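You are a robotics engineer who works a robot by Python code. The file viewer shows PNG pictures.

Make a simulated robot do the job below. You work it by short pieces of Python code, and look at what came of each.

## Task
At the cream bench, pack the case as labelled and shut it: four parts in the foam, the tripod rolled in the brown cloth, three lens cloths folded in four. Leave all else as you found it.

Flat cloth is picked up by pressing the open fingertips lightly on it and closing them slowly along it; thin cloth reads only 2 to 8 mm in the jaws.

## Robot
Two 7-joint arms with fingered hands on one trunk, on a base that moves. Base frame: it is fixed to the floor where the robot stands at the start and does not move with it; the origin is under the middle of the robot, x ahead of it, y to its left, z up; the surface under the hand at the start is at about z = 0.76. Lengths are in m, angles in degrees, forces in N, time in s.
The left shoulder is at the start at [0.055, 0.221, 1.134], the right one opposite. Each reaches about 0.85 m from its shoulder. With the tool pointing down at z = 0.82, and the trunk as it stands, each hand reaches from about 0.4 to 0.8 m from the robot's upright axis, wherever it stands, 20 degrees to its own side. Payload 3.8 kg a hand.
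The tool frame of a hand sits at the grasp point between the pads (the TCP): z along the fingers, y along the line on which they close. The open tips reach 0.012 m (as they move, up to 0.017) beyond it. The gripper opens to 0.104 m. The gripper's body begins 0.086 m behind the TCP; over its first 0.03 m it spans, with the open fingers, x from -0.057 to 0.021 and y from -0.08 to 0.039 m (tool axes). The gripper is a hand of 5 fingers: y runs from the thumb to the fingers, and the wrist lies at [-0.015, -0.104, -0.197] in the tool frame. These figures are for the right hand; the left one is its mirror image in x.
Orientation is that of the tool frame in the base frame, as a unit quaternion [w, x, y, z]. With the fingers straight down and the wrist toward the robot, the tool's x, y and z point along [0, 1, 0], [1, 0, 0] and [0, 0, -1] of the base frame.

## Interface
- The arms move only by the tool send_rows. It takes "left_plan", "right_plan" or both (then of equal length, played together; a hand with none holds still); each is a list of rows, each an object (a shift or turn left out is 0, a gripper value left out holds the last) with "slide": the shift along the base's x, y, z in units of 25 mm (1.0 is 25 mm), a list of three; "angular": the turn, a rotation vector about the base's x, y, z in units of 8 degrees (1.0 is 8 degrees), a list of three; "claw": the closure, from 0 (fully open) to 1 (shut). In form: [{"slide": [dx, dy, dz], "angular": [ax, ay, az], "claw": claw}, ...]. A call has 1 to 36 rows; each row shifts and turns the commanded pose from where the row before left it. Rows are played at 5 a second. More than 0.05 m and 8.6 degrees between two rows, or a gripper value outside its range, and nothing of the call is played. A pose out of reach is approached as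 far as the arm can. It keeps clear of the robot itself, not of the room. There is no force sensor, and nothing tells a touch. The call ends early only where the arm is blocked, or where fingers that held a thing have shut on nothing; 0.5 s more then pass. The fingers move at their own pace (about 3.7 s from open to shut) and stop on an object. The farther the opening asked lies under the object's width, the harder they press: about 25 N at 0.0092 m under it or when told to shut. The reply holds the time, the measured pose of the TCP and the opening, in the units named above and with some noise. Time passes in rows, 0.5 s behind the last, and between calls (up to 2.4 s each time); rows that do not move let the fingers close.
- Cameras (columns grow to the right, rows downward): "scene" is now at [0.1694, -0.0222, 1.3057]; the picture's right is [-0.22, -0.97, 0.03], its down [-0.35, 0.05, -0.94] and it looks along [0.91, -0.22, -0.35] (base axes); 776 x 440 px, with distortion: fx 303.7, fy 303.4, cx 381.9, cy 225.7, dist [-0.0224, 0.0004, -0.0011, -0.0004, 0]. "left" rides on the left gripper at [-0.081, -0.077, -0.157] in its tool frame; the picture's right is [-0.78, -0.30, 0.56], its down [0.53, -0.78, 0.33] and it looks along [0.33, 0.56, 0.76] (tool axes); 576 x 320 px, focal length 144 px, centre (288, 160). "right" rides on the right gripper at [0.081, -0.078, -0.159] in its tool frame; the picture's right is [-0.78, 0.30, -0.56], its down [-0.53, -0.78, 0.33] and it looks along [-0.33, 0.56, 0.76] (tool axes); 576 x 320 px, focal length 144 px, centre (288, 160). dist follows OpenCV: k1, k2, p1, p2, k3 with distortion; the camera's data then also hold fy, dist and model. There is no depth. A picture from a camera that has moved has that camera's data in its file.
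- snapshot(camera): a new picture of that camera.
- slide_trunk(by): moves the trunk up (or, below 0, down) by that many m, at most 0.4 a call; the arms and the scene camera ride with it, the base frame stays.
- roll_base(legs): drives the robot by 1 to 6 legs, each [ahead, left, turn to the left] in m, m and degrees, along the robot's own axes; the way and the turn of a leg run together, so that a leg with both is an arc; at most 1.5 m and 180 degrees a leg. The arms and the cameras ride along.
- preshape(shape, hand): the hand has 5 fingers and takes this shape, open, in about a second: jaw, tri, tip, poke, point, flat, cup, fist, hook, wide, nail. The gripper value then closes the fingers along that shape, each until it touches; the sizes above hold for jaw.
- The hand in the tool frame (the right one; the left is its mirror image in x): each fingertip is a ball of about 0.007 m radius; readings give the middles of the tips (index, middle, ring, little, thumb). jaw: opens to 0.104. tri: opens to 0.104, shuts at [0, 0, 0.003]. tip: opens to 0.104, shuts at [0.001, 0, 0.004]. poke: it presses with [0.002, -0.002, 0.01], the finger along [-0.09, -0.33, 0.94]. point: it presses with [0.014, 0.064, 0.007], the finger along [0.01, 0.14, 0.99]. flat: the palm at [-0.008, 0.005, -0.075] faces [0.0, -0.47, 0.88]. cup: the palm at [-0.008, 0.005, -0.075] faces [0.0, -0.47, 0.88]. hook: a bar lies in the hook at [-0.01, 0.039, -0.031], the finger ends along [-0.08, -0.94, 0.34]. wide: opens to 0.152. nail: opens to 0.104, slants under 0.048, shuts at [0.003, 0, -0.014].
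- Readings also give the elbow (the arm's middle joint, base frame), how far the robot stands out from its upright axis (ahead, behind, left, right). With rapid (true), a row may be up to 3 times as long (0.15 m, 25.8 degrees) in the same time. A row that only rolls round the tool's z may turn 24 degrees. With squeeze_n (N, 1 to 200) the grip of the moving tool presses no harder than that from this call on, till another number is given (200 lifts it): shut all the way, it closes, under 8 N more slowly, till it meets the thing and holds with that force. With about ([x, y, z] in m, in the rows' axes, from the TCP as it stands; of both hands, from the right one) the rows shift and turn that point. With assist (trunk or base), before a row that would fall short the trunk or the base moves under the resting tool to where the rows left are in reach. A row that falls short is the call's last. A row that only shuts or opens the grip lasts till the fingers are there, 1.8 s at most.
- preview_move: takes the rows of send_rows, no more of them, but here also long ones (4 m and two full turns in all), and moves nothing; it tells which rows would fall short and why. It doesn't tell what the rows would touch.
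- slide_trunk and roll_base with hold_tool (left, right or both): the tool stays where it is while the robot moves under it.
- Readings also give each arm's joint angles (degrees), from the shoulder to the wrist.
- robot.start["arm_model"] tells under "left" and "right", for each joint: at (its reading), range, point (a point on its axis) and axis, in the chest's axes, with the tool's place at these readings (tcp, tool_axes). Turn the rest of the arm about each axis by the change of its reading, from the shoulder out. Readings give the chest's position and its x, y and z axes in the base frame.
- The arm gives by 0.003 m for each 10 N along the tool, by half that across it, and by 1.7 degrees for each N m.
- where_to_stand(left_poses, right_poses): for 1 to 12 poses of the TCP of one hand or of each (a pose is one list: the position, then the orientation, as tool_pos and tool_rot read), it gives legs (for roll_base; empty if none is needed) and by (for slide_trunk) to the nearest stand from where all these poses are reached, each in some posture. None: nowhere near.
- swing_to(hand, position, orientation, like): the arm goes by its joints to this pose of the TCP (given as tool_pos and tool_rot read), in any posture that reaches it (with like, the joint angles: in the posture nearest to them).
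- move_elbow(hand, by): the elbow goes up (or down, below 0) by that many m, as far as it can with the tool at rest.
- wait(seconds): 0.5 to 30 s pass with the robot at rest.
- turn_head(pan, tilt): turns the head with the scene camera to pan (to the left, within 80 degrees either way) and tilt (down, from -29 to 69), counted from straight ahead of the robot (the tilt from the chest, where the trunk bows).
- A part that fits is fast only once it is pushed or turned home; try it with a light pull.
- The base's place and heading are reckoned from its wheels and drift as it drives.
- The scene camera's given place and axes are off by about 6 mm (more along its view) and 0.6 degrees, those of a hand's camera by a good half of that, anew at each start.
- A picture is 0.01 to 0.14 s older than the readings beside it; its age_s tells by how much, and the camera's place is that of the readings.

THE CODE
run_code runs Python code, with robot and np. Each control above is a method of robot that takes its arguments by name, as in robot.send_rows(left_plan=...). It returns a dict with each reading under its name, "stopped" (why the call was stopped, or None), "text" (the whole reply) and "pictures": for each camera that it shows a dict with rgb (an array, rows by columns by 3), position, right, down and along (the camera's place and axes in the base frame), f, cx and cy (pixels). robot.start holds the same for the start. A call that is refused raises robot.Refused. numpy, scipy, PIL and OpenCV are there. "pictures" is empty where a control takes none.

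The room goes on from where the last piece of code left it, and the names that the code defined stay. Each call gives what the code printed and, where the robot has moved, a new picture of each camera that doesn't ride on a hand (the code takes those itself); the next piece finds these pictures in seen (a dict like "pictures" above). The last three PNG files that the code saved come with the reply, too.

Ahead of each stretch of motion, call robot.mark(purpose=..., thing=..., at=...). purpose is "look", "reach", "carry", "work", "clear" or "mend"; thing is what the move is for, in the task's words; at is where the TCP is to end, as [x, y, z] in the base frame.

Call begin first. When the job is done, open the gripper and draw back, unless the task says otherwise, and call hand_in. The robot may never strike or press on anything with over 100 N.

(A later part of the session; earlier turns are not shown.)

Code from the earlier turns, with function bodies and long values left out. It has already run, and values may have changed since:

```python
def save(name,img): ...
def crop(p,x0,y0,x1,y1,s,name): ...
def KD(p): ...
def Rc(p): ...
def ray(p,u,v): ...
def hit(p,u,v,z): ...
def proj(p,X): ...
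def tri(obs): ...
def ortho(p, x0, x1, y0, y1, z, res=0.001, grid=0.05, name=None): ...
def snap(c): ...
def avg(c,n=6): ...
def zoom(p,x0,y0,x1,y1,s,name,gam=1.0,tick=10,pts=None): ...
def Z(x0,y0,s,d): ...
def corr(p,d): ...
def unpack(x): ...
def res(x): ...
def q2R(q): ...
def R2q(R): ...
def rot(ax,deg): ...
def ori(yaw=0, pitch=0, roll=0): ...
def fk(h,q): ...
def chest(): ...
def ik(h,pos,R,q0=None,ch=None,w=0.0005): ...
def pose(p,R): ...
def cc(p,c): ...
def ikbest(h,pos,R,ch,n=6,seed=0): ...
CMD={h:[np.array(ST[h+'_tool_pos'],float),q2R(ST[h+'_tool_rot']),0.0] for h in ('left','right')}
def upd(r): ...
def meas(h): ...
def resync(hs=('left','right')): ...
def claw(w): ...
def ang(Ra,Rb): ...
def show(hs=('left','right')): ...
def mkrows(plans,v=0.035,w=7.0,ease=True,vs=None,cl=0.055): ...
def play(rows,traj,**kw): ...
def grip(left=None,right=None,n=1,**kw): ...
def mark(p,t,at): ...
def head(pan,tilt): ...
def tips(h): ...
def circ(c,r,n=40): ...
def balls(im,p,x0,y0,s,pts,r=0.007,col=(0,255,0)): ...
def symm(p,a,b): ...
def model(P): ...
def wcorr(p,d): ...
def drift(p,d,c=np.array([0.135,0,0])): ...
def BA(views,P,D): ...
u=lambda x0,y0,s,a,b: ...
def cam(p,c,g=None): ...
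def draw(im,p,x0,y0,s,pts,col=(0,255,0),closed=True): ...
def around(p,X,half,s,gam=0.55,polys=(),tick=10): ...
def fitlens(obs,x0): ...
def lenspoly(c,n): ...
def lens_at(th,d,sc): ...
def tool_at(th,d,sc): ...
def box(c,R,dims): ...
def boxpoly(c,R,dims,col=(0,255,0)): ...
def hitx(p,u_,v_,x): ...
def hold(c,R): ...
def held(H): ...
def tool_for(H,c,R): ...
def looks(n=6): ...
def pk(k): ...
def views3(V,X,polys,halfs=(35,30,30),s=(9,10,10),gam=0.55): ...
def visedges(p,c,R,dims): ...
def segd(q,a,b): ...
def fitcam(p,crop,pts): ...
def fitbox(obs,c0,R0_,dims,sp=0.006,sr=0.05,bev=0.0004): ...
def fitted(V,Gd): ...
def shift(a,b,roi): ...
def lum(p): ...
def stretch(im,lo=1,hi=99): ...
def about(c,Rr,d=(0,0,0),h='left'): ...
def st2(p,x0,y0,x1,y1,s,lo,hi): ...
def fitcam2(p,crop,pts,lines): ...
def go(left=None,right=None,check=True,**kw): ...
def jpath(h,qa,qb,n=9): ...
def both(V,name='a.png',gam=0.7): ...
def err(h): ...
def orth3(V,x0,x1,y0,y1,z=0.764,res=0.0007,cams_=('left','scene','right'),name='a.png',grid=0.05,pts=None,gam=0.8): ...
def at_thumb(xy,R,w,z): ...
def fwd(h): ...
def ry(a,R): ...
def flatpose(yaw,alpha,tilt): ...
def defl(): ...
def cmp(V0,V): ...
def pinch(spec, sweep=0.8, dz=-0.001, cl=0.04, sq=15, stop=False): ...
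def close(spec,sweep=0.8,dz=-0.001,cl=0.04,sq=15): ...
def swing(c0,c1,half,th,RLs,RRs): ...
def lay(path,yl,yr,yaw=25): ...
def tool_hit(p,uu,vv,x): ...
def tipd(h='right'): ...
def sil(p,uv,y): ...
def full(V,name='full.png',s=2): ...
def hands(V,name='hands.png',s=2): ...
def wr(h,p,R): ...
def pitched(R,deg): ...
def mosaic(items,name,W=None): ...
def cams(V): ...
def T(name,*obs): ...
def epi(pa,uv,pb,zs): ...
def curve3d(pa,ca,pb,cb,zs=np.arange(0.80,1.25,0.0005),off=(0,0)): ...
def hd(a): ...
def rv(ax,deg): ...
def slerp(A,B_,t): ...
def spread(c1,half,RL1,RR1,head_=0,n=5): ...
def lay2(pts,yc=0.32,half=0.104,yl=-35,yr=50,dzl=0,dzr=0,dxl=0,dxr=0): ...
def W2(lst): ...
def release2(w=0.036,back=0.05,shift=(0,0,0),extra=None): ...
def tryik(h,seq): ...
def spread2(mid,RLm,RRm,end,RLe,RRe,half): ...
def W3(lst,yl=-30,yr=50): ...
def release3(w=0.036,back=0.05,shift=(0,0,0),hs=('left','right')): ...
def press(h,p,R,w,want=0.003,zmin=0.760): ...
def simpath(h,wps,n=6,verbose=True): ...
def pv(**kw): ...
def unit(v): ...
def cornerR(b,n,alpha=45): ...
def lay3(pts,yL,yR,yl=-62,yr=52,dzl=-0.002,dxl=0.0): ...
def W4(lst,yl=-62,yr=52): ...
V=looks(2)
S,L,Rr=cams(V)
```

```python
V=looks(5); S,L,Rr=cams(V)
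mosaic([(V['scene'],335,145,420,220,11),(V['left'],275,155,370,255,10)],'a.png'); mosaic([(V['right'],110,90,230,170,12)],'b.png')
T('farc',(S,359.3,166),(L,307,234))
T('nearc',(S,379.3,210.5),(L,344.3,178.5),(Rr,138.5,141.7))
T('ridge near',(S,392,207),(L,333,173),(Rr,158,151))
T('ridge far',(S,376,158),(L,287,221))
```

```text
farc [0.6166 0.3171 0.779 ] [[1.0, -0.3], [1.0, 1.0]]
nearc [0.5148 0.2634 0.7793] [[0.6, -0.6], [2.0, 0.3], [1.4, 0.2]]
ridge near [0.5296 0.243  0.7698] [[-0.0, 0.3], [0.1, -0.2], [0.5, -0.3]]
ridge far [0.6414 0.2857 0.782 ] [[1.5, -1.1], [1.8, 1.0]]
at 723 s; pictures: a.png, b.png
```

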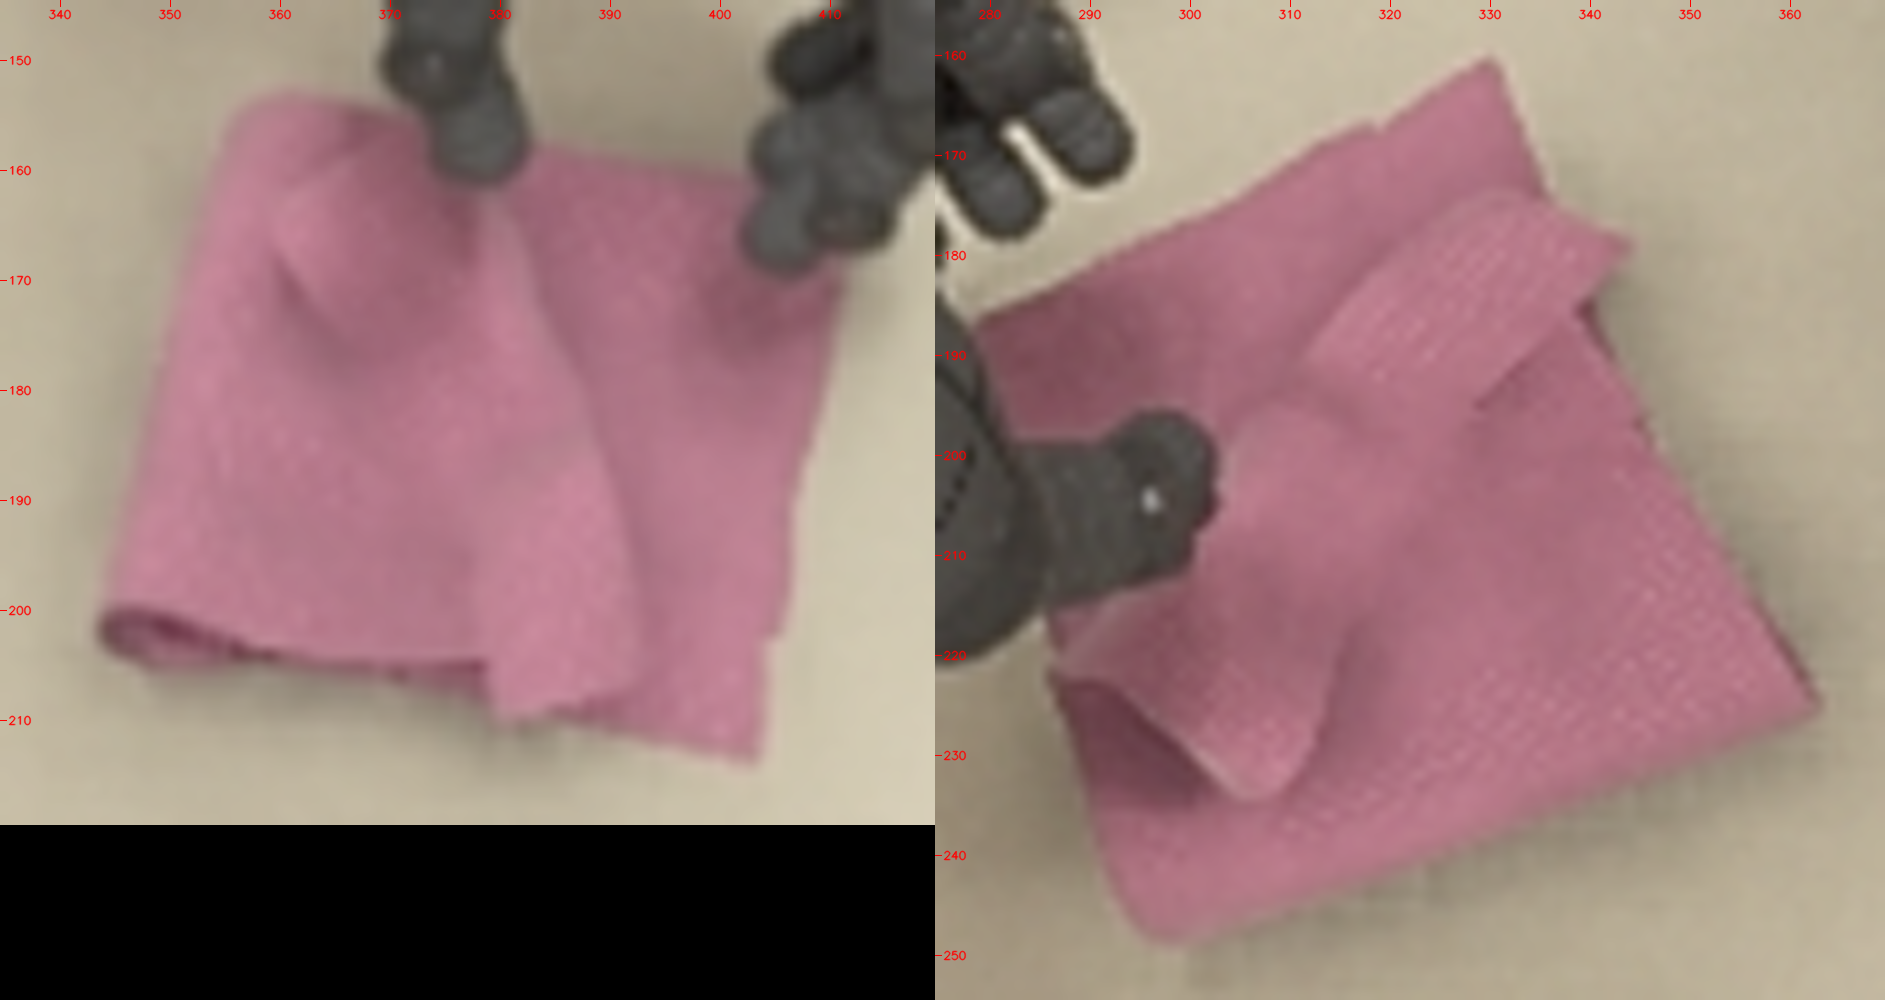

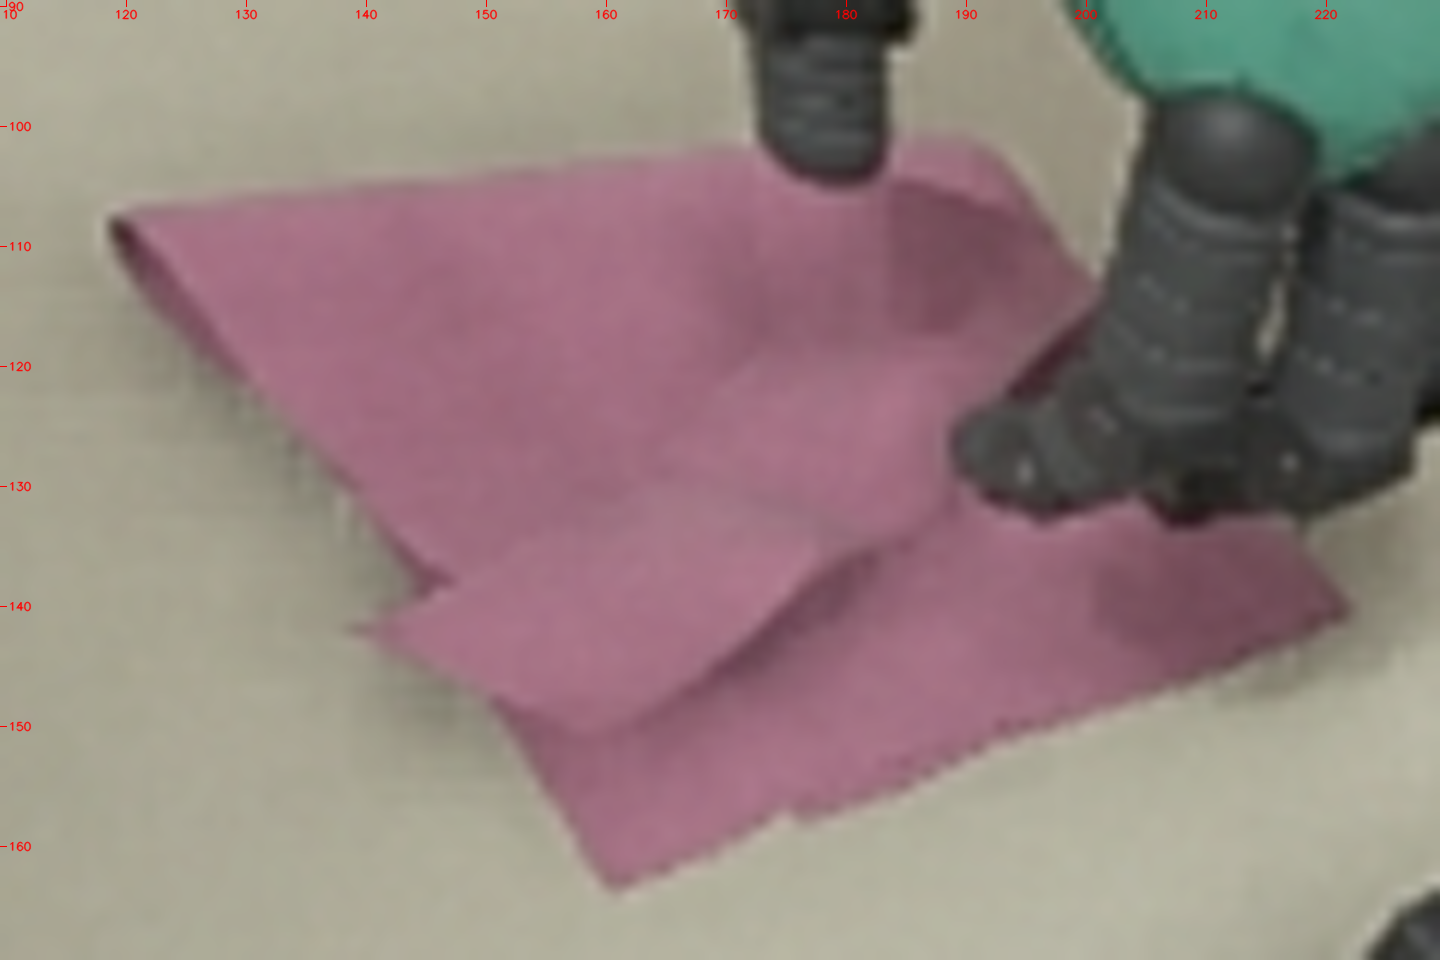

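```python
a=T('fold near',(S,343.3,202.5),(L,363,225),(Rr,118.7,108))
for uv in [(346,192),(349,178),(352,166),(356,155)]:
    print(uv,hit(S,*uv,0.772))
for uv in [(350,232),(335,238),(320,243),(300,249)]:
    print('L',uv,hit(L,*uv,0.772))
for uv in [(328,196),(320,208),(314,218),(313,228)]:
    print('flap edge',uv,hit(L,*uv,0.774))
RT=ori(90,-2); wT=0.04
pT=at_thumb([0.572,0.304],RT,wT,0.775); print(pT)
wp=[(np.array([0.565,0.17,0.91]),ori(55,8)),(np.array([0.572,0.30,0.85]),ori(85,0)),(pT+[0,0,0.025],RT),(pT,RT),(np.array([0.565,0.29,0.86]),ori(88,0)),(np.array([0.55,0.25,0.91]),ori(70,0))]
simpath('right',wp); print(pv(right=[(a_,b_2,claw(wT)) for a_,b_2 in wp]))
LWt=[([0.59,0.37,0.90],ori(-65,5),claw(0.04)),([0.64,0.50,0.93],ori(-30,18),claw(0.045)),([0.68,0.54,0.92],ori(-15,25),claw(0.045))]
print(pv(left=LWt)); simpath('left',[(np.array(a_),b_2) for a_,b_2,c_ in LWt])
```

```text
fold near [0.5264 0.3332 0.7776] [[0.3, -0.9], [2.0, 0.7], [0.9, 0.9]]
(346, 192) [0.5531 0.3347 0.772 ]
(349, 178) [0.5881 0.3355 0.772 ]
(352, 166) [0.62   0.3354 0.772 ]
(356, 155) [0.6511 0.3328 0.772 ]
L (350, 232) [0.5515 0.335  0.772 ]
L (335, 238) [0.5775 0.3357 0.772 ]
L (320, 243) [0.605  0.3351 0.772 ]
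L (300, 249) [0.6452 0.3333 0.772 ]
flap edge (328, 196) [0.5558 0.2742 0.774 ]
flap edge (320, 208) [0.578  0.2861 0.774 ]
flap edge (314, 218) [0.5958 0.2967 0.774 ]
flap edge (313, 228) [0.6051 0.3104 0.774 ]
[0.572 0.331 0.775]
[0.565 0.17  0.91 ] [ 49.  33. -39. 112.  58. -73.  -3.] 0.0 elb [ 0.3  -0.16  0.95]
[0.572 0.3   0.85 ] [ 62.   8. -53.  78.  66. -76. -34.] 0.0 elb [ 0.36 -0.04  0.97]
[0.572 0.331 0.8  ] [ 62.   1. -56.  66.  66. -72. -42.] 0.0 elb [ 0.36 -0.    0.97]
[0.572 0.331 0.775] [ 61.   0. -57.  63.  65. -70. -45.] 0.0 elb [0.35 0.   0.97]
[0.565 0.29  0.86 ] [ 62.  10. -52.  81.  68. -78. -36.] 0.0 elb [ 0.36 -0.05  0.97]
[0.55 0.25 0.91] [ 60.  18. -48.  99.  61. -81. -11.] 0.0 elb [ 0.35 -0.09  0.97]
right hand would fall short: row 11, 12, 14, 15, 16, 17, 18 (row 11: the arm would meet the other arm; short by 0.037 m and 3.0 degrees; another posture of the arm reaches the last pose; with assist the robot looks for a place from which the rows are in reach)
right 
every row is in reach
left 
[0.59 0.37 0.9 ] [ 47.  44. -27. 100.  80. -78. -34.] 0.0 elb [0.27 0.61 0.98]
[0.64 0.5  0.93] [ 30.  54.  -8. 103.  73. -58. -16.] 0.0 elb [0.2  0.65 0.98]
[0.68 0.54 0.92] [ 27.  50.  -6. 100.  57. -47.  -4.] 0.0 elb [0.2  0.64 0.96]
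at 723 s; pictures: scene
```

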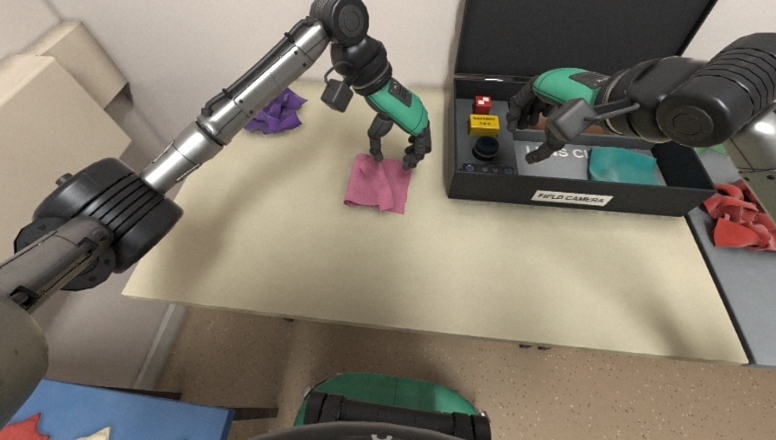

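```python
pT=at_thumb([0.577,0.303],RT,wT,0.772)
mark('reach','pink lens cloth',pT)
RWt=[(np.array([0.563,0.11,0.92]),ori(42,10),claw(wT)),(np.array([0.572,0.25,0.88]),ori(76,2),claw(wT)),(pT+[0,0,0.03],RT,claw(wT))]
go(left=LWt,right=RWt,v=0.025)
V=looks(3); S,L,Rr=cams(V)
show()
tp=tips('right'); print(tp)
for k in (0,1,2,4):
    q=tp[k].copy(); print(k,proj(S,q),proj(Rr,q)); q[2]=0.768; print('   below',proj(S,q),proj(Rr,q))
mosaic([(V['scene'],310,120,440,230,7),(V['right'],230,130,330,250,8)],'a.png')
```

```text
t 726.4 stopped None
left [0.6797 0.5408 0.9205] err [-0.3  0.8  0.5] ang 0.1 open 0.0441 q [27.2, 52.7, -7.8, 100.1, 58.4, -45.8, -2.5] elb [0.1969, 0.6499, 0.9712]
right [0.5763 0.3306 0.803 ] err [-0.7  0.6  1. ] ang 0.1 open 0.0394 q [63.1, 0.8, -56.1, 64.7, 66.5, -72.5, -42.8] elb [0.3621, -0.0011, 0.9751]
[[0.5701 0.357  0.7975]
 [0.5878 0.3578 0.7976]
 [0.6034 0.3575 0.8022]
 [0.618  0.3594 0.814 ]
 [0.5766 0.3031 0.8014]]
0 [[334.5311 175.3109]] [[285.2149 167.0121]]
   below [[336.8232 185.189 ]] [[275.4376 171.8696]]
1 [[336.084  168.1851]] [[294.7196 172.7268]]
   below [[338.2861 178.2529]] [[284.2354 176.9185]]
2 [[337.609  160.5178]] [[304.336  177.4707]]
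   below [[340.0457 172.354 ]] [[291.422  181.6876]]
4 [[363.1055 173.8257]] [[276.8097 204.2297]]
   below [[364.3486 185.1218]] [[265.3726 205.6982]]
at 726 s; pictures: scene, a.png
```

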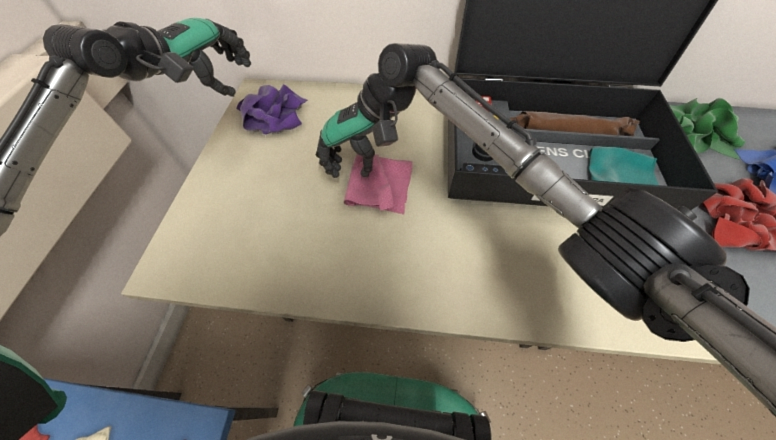

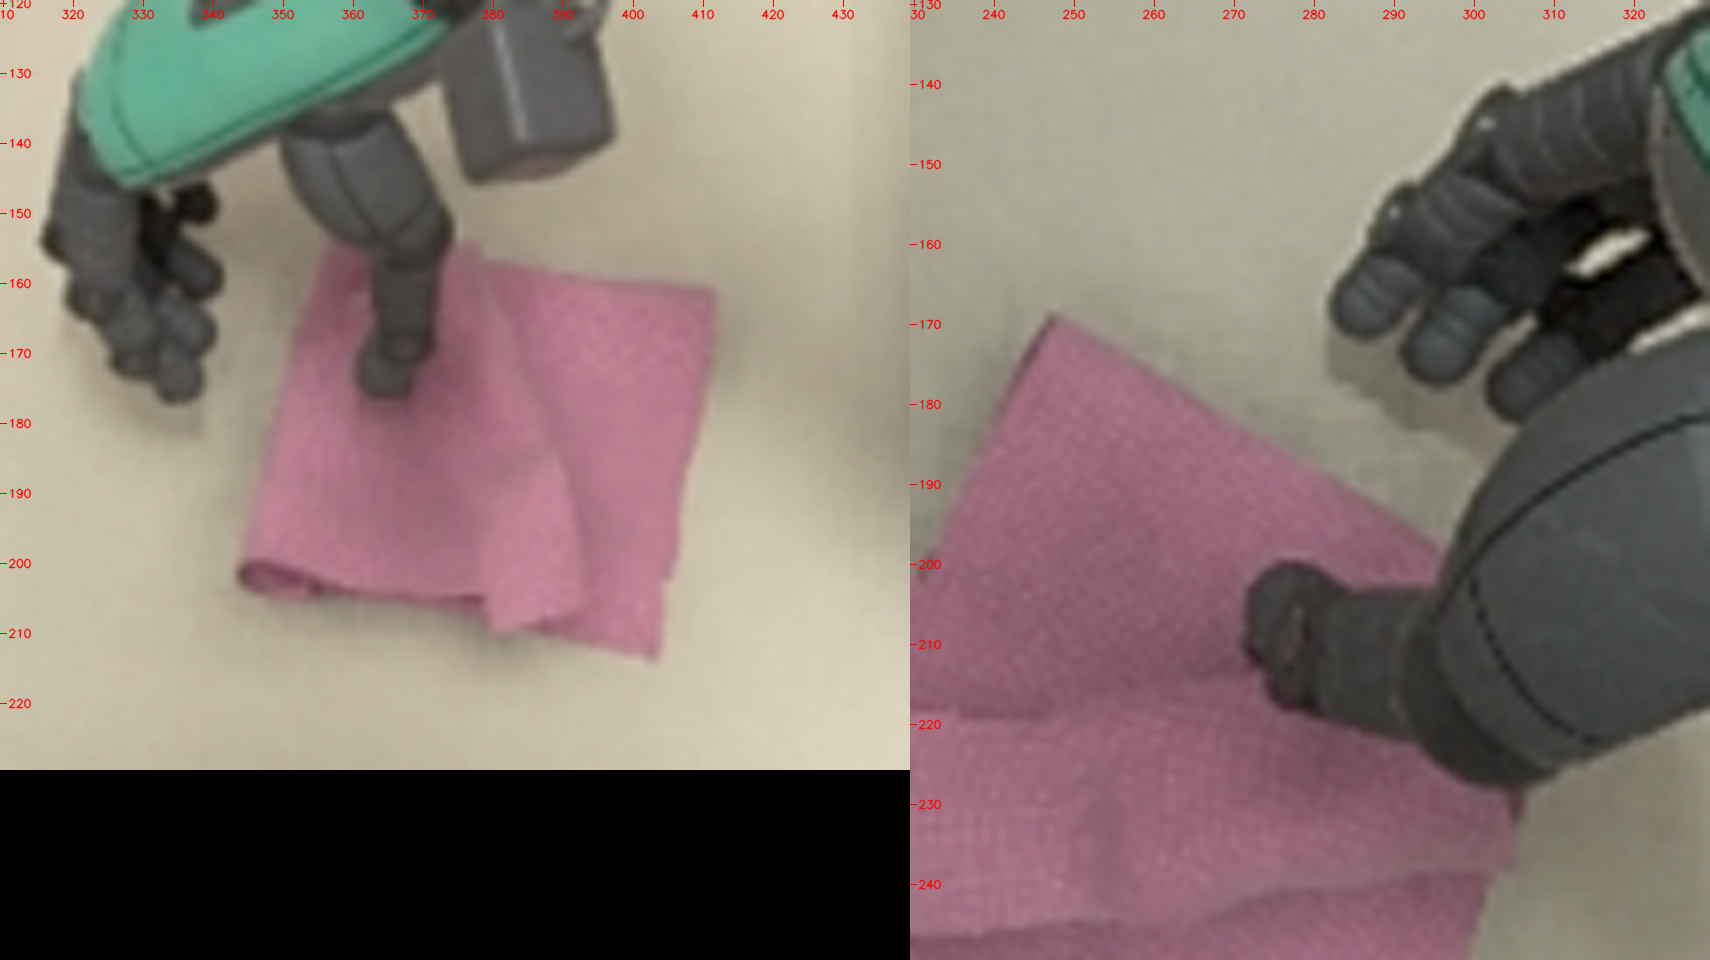

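```python
p_=press('right',pT+[0,0,-0.001],RT,wT)
close({'right':(CMD['right'][0].copy(),RT,wT)},sweep=-0.9,dz=0)
V=looks(3); S,L,Rr=cams(V)
mosaic([(V['scene'],310,120,440,230,7),(V['right'],230,130,330,250,8)],'a.png')
```

```text
z 0.771 err 0.8
z 0.7688 err 1.0
z 0.7668 err 2.8
t 731.5 stopped None
right [0.5769 0.3122 0.769 ] err [-0.1  0.2  2.2] ang 0.1 open 0.0097 q [59.9, 2.8, -56.0, 64.2, 66.3, -70.1, -46.4] elb [0.3529, -0.0121, 0.9609]
at 732 s; pictures: scene, a.png
```

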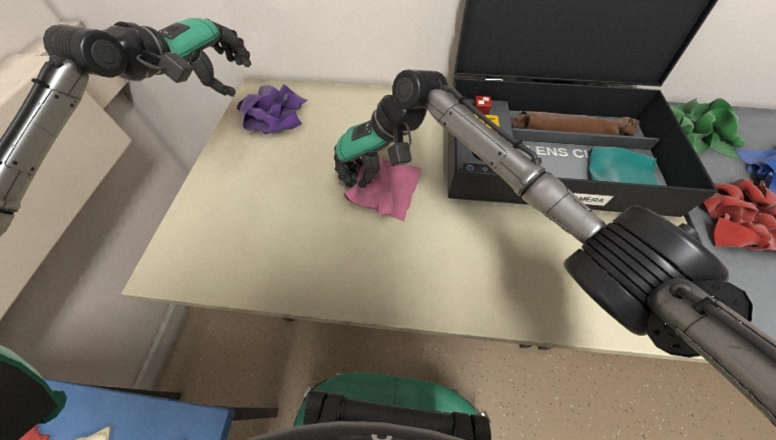

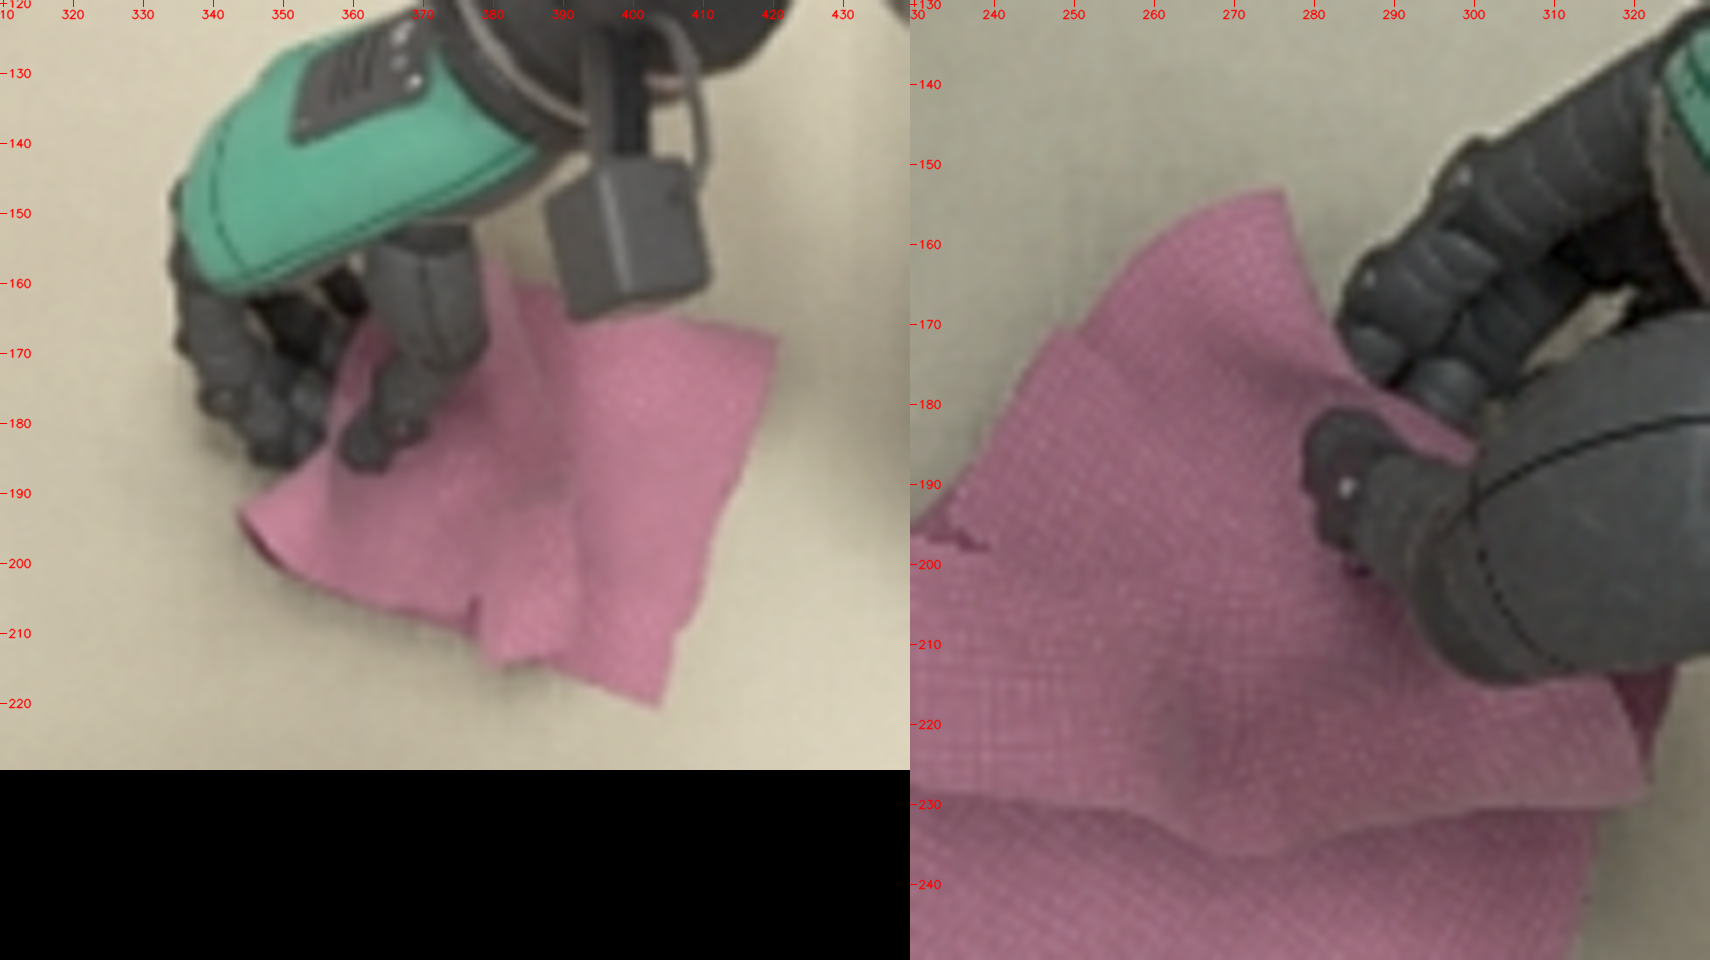

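```python
mark('carry','pink lens cloth',[0.555,0.235,0.915])
go(right=[([0.577,0.308,0.79],RT,1),([0.572,0.28,0.86],ori(86,5),1),([0.555,0.235,0.915],ori(62,14),1)],v=0.015)
V=looks(3); S,L,Rr=cams(V)
show(['right'])
mosaic([(V['scene'],340,100,470,220,7),(V['right'],210,130,340,270,7)],'a.png'); mosaic([(V['left'],380,60,576,260,5)],'b.png')
```

```text
t 734.5 stopped None
right [0.5552 0.235  0.9162] err [ 0.2 -0.   1.2] ang 0.2 open 0.0094 q [49.3, 26.1, -41.7, 110.3, 57.2, -68.0, -7.0] elb [0.308, -0.1319, 0.9408]
at 735 s; pictures: scene, a.png, b.png
```

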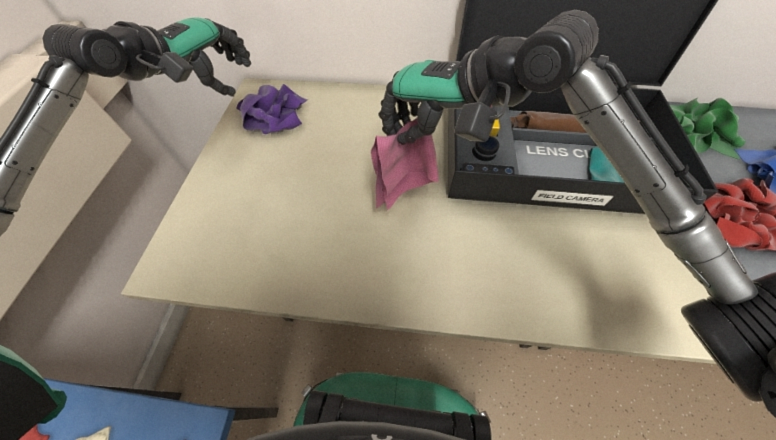

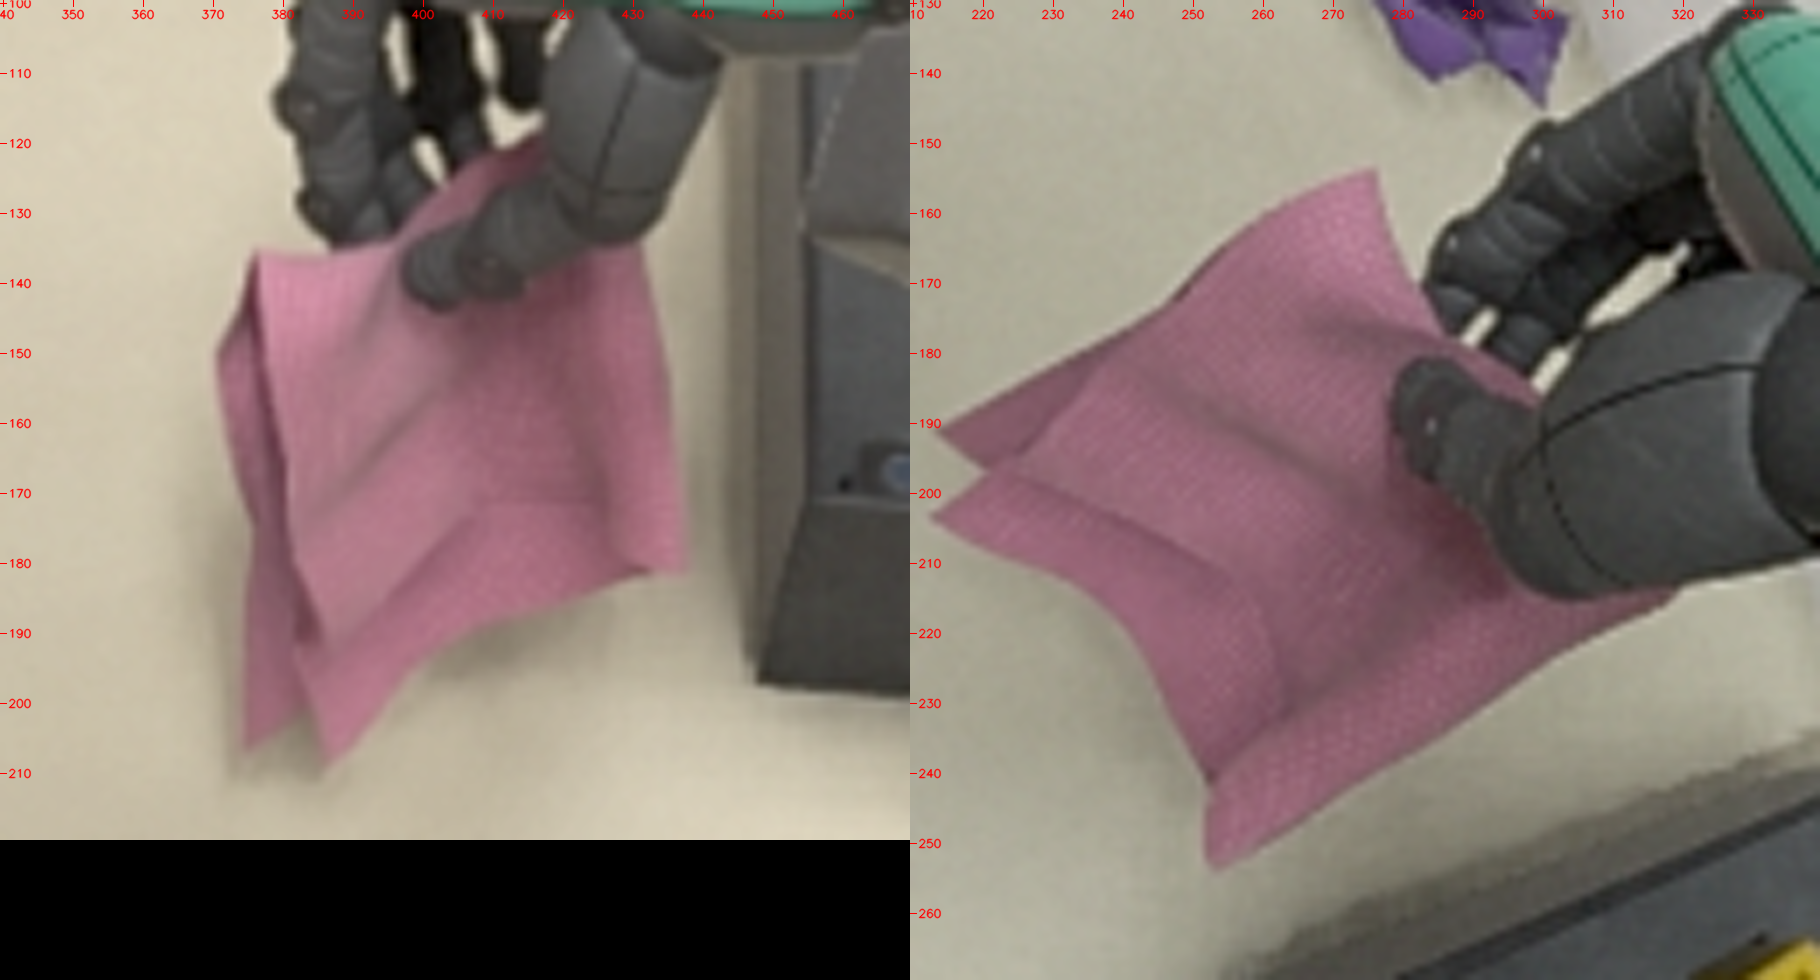

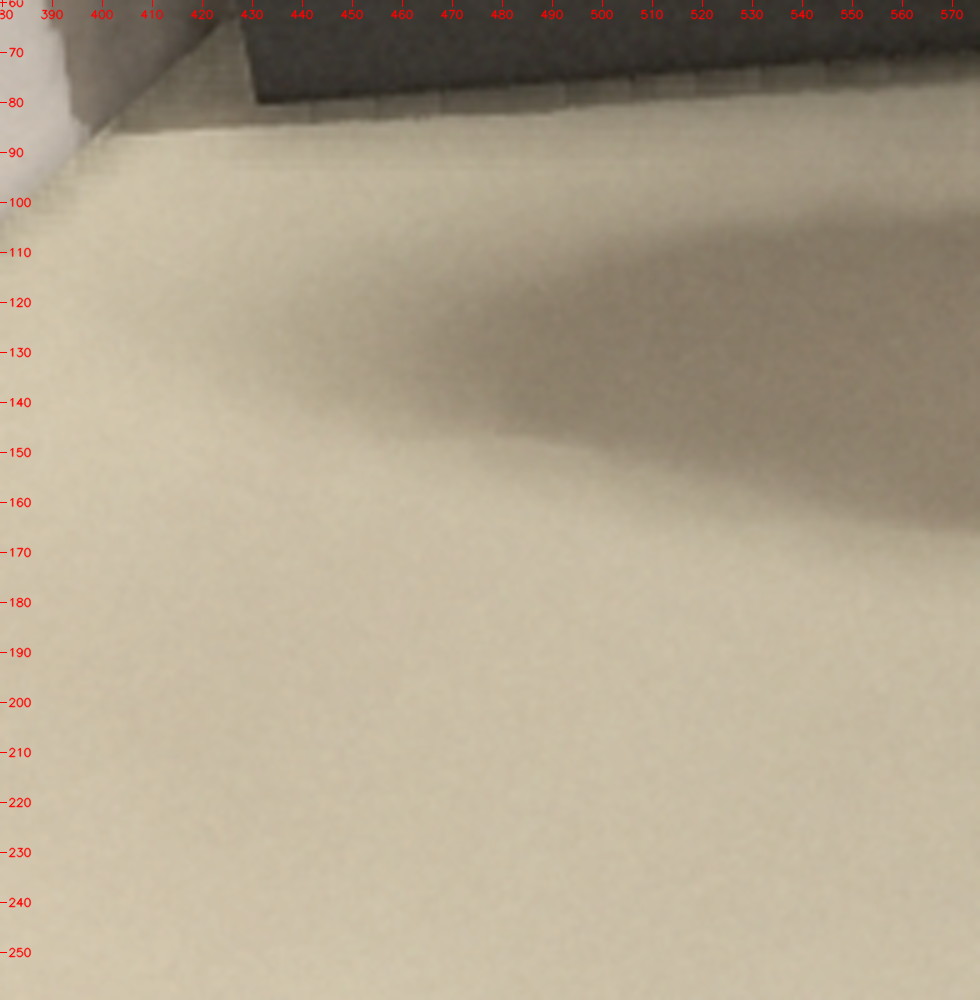

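```python
V=looks(5); S,L,Rr=cams(V)
mosaic([(V['scene'],360,110,450,215,9),(V['right'],205,145,325,260,8)],'a.png')
print(CMD['right'][0])
T('top open',(S,385.5,193),(Rr,222,197))
T('bot open1',(S,386.5,210),(Rr,213,203))
T('bot open2',(S,374,208),(Rr,213,191))
T('top mid',(S,407.5,172),(Rr,255,212))
T('bot mid',(S,401.5,192),(Rr,238,217))
T('top tube',(S,436.5,182),(Rr,253,254))
T('fold open',(S,375.5,136),(Rr,276,154))
```

```text
[0.555 0.235 0.915]
top open [0.5004 0.2478 0.8452] [[1.8, 1.7], [1.7, -2.5]]
bot open1 [0.4973 0.2488 0.806 ] [[0.1, 0.1], [0.1, -0.1]]
bot open2 [0.4973 0.2695 0.8069] [[0.6, 0.6], [0.6, -0.7]]
top mid [0.5421 0.2188 0.8549] [[0.5, 0.6], [0.5, -0.8]]
bot mid [0.5377 0.2258 0.8055] [[0.9, 0.7], [0.6, -1.2]]
top tube [0.5409 0.1684 0.8384] [[1.1, 0.4], [0.2, -1.7]]
fold open [0.5354 0.2686 0.9339] [[-0.0, -0.2], [-0.2, 0.1]]
at 735 s; pictures: a.png
```

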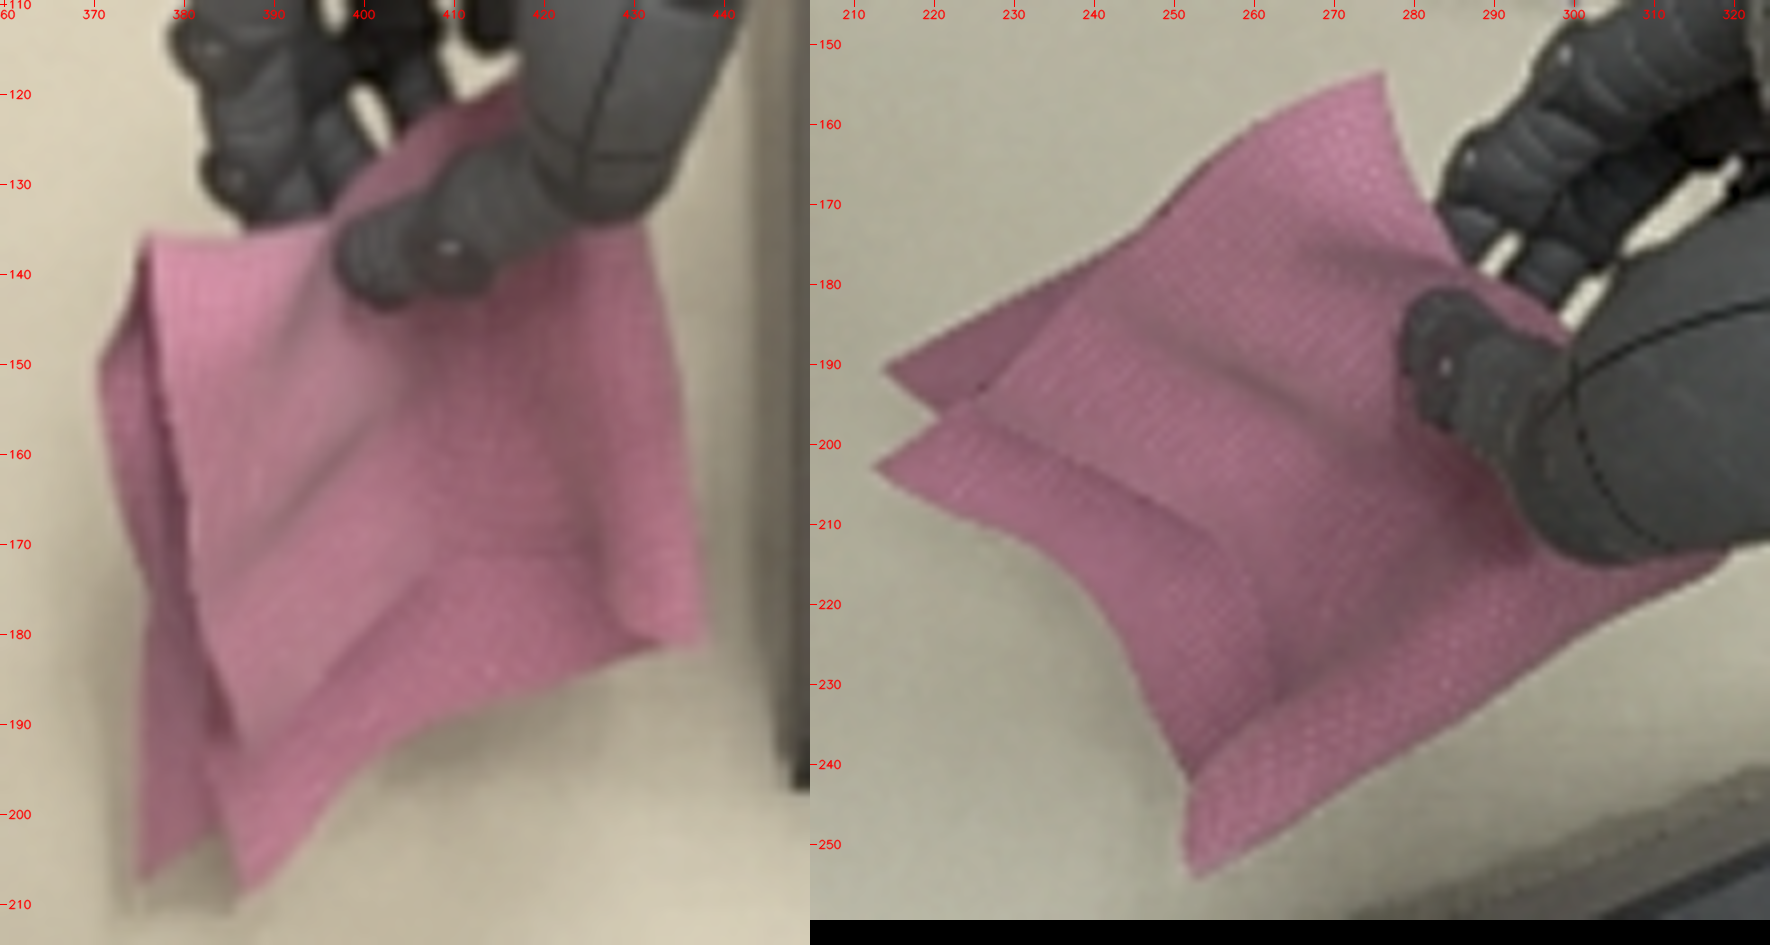

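```python
yc=-0.058
RP=ori(0,-5)
mark('carry','pink lens cloth',[0.698,yc,0.785])
RWt=[([0.535,0.10,0.915],ori(25,3),1),([0.555,yc+0.02,0.90],ori(2,-2),1),([0.625,yc,0.878],ori(0,-3),1),([0.668,yc,0.834],ori(0,-4),1),([0.693,yc,0.797],RP,1),([0.698,yc,0.786],RP,1)]
go(right=RWt,v=0.016)
V=looks(4); S,L,Rr=cams(V)
show(['right'])
mosaic([(V['scene'],490,100,660,220,6),(V['right'],180,130,340,300,5)],'a.png')
```

```text
t 741.9 stopped None
right [ 0.6984 -0.0575  0.7876] err [0.4 0.5 1.6] ang 0.4 open 0.0086 q [49.2, 32.6, -32.9, 78.3, 33.9, -70.8, 21.0] elb [0.299, -0.1659, 0.9551]
at 742 s; pictures: scene, a.png
```

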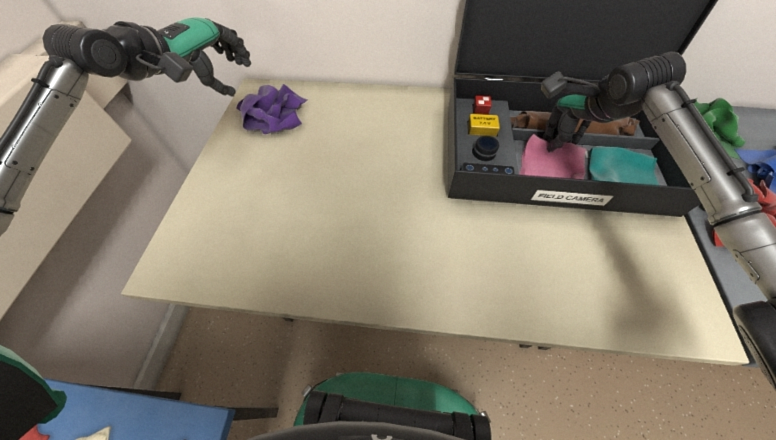

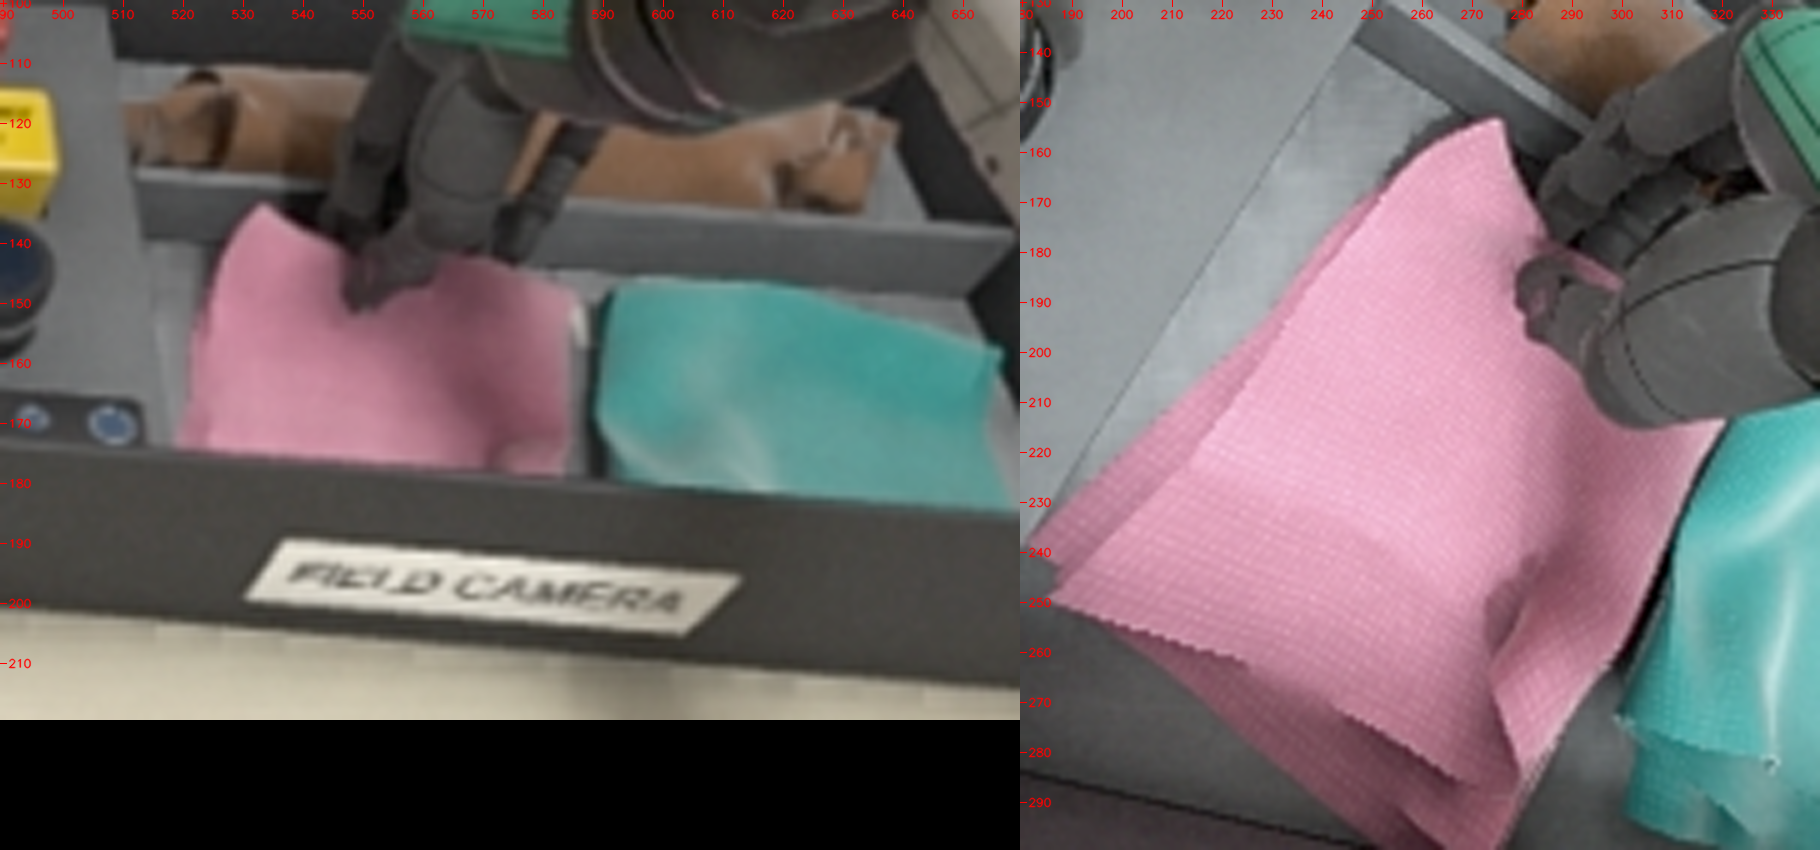

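```python
mosaic([(V['right'],150,190,400,320,7)],'a.png')
for n,uv,z in [('top L',(187,249),0.778),('top mid',(224,262),0.778),('top mid2',(267,287),0.778),('top R',(280,287),0.785),('bot L',(178,242),0.773),('bot mid',(225,280),0.773),('bot R',(265,312),0.773)]:
    print(n,hit(Rr,*uv,z))
```

```text
top L [0.5992 0.0051 0.778 ]
top mid [ 0.5986 -0.0316  0.778 ]
top mid2 [ 0.5895 -0.0881  0.778 ]
top R [ 0.5943 -0.0995  0.785 ]
bot L [0.6011 0.0148 0.773 ]
bot mid [ 0.5843 -0.0424  0.773 ]
bot R [ 0.5679 -0.099   0.773 ]
at 742 s; pictures: a.png
```

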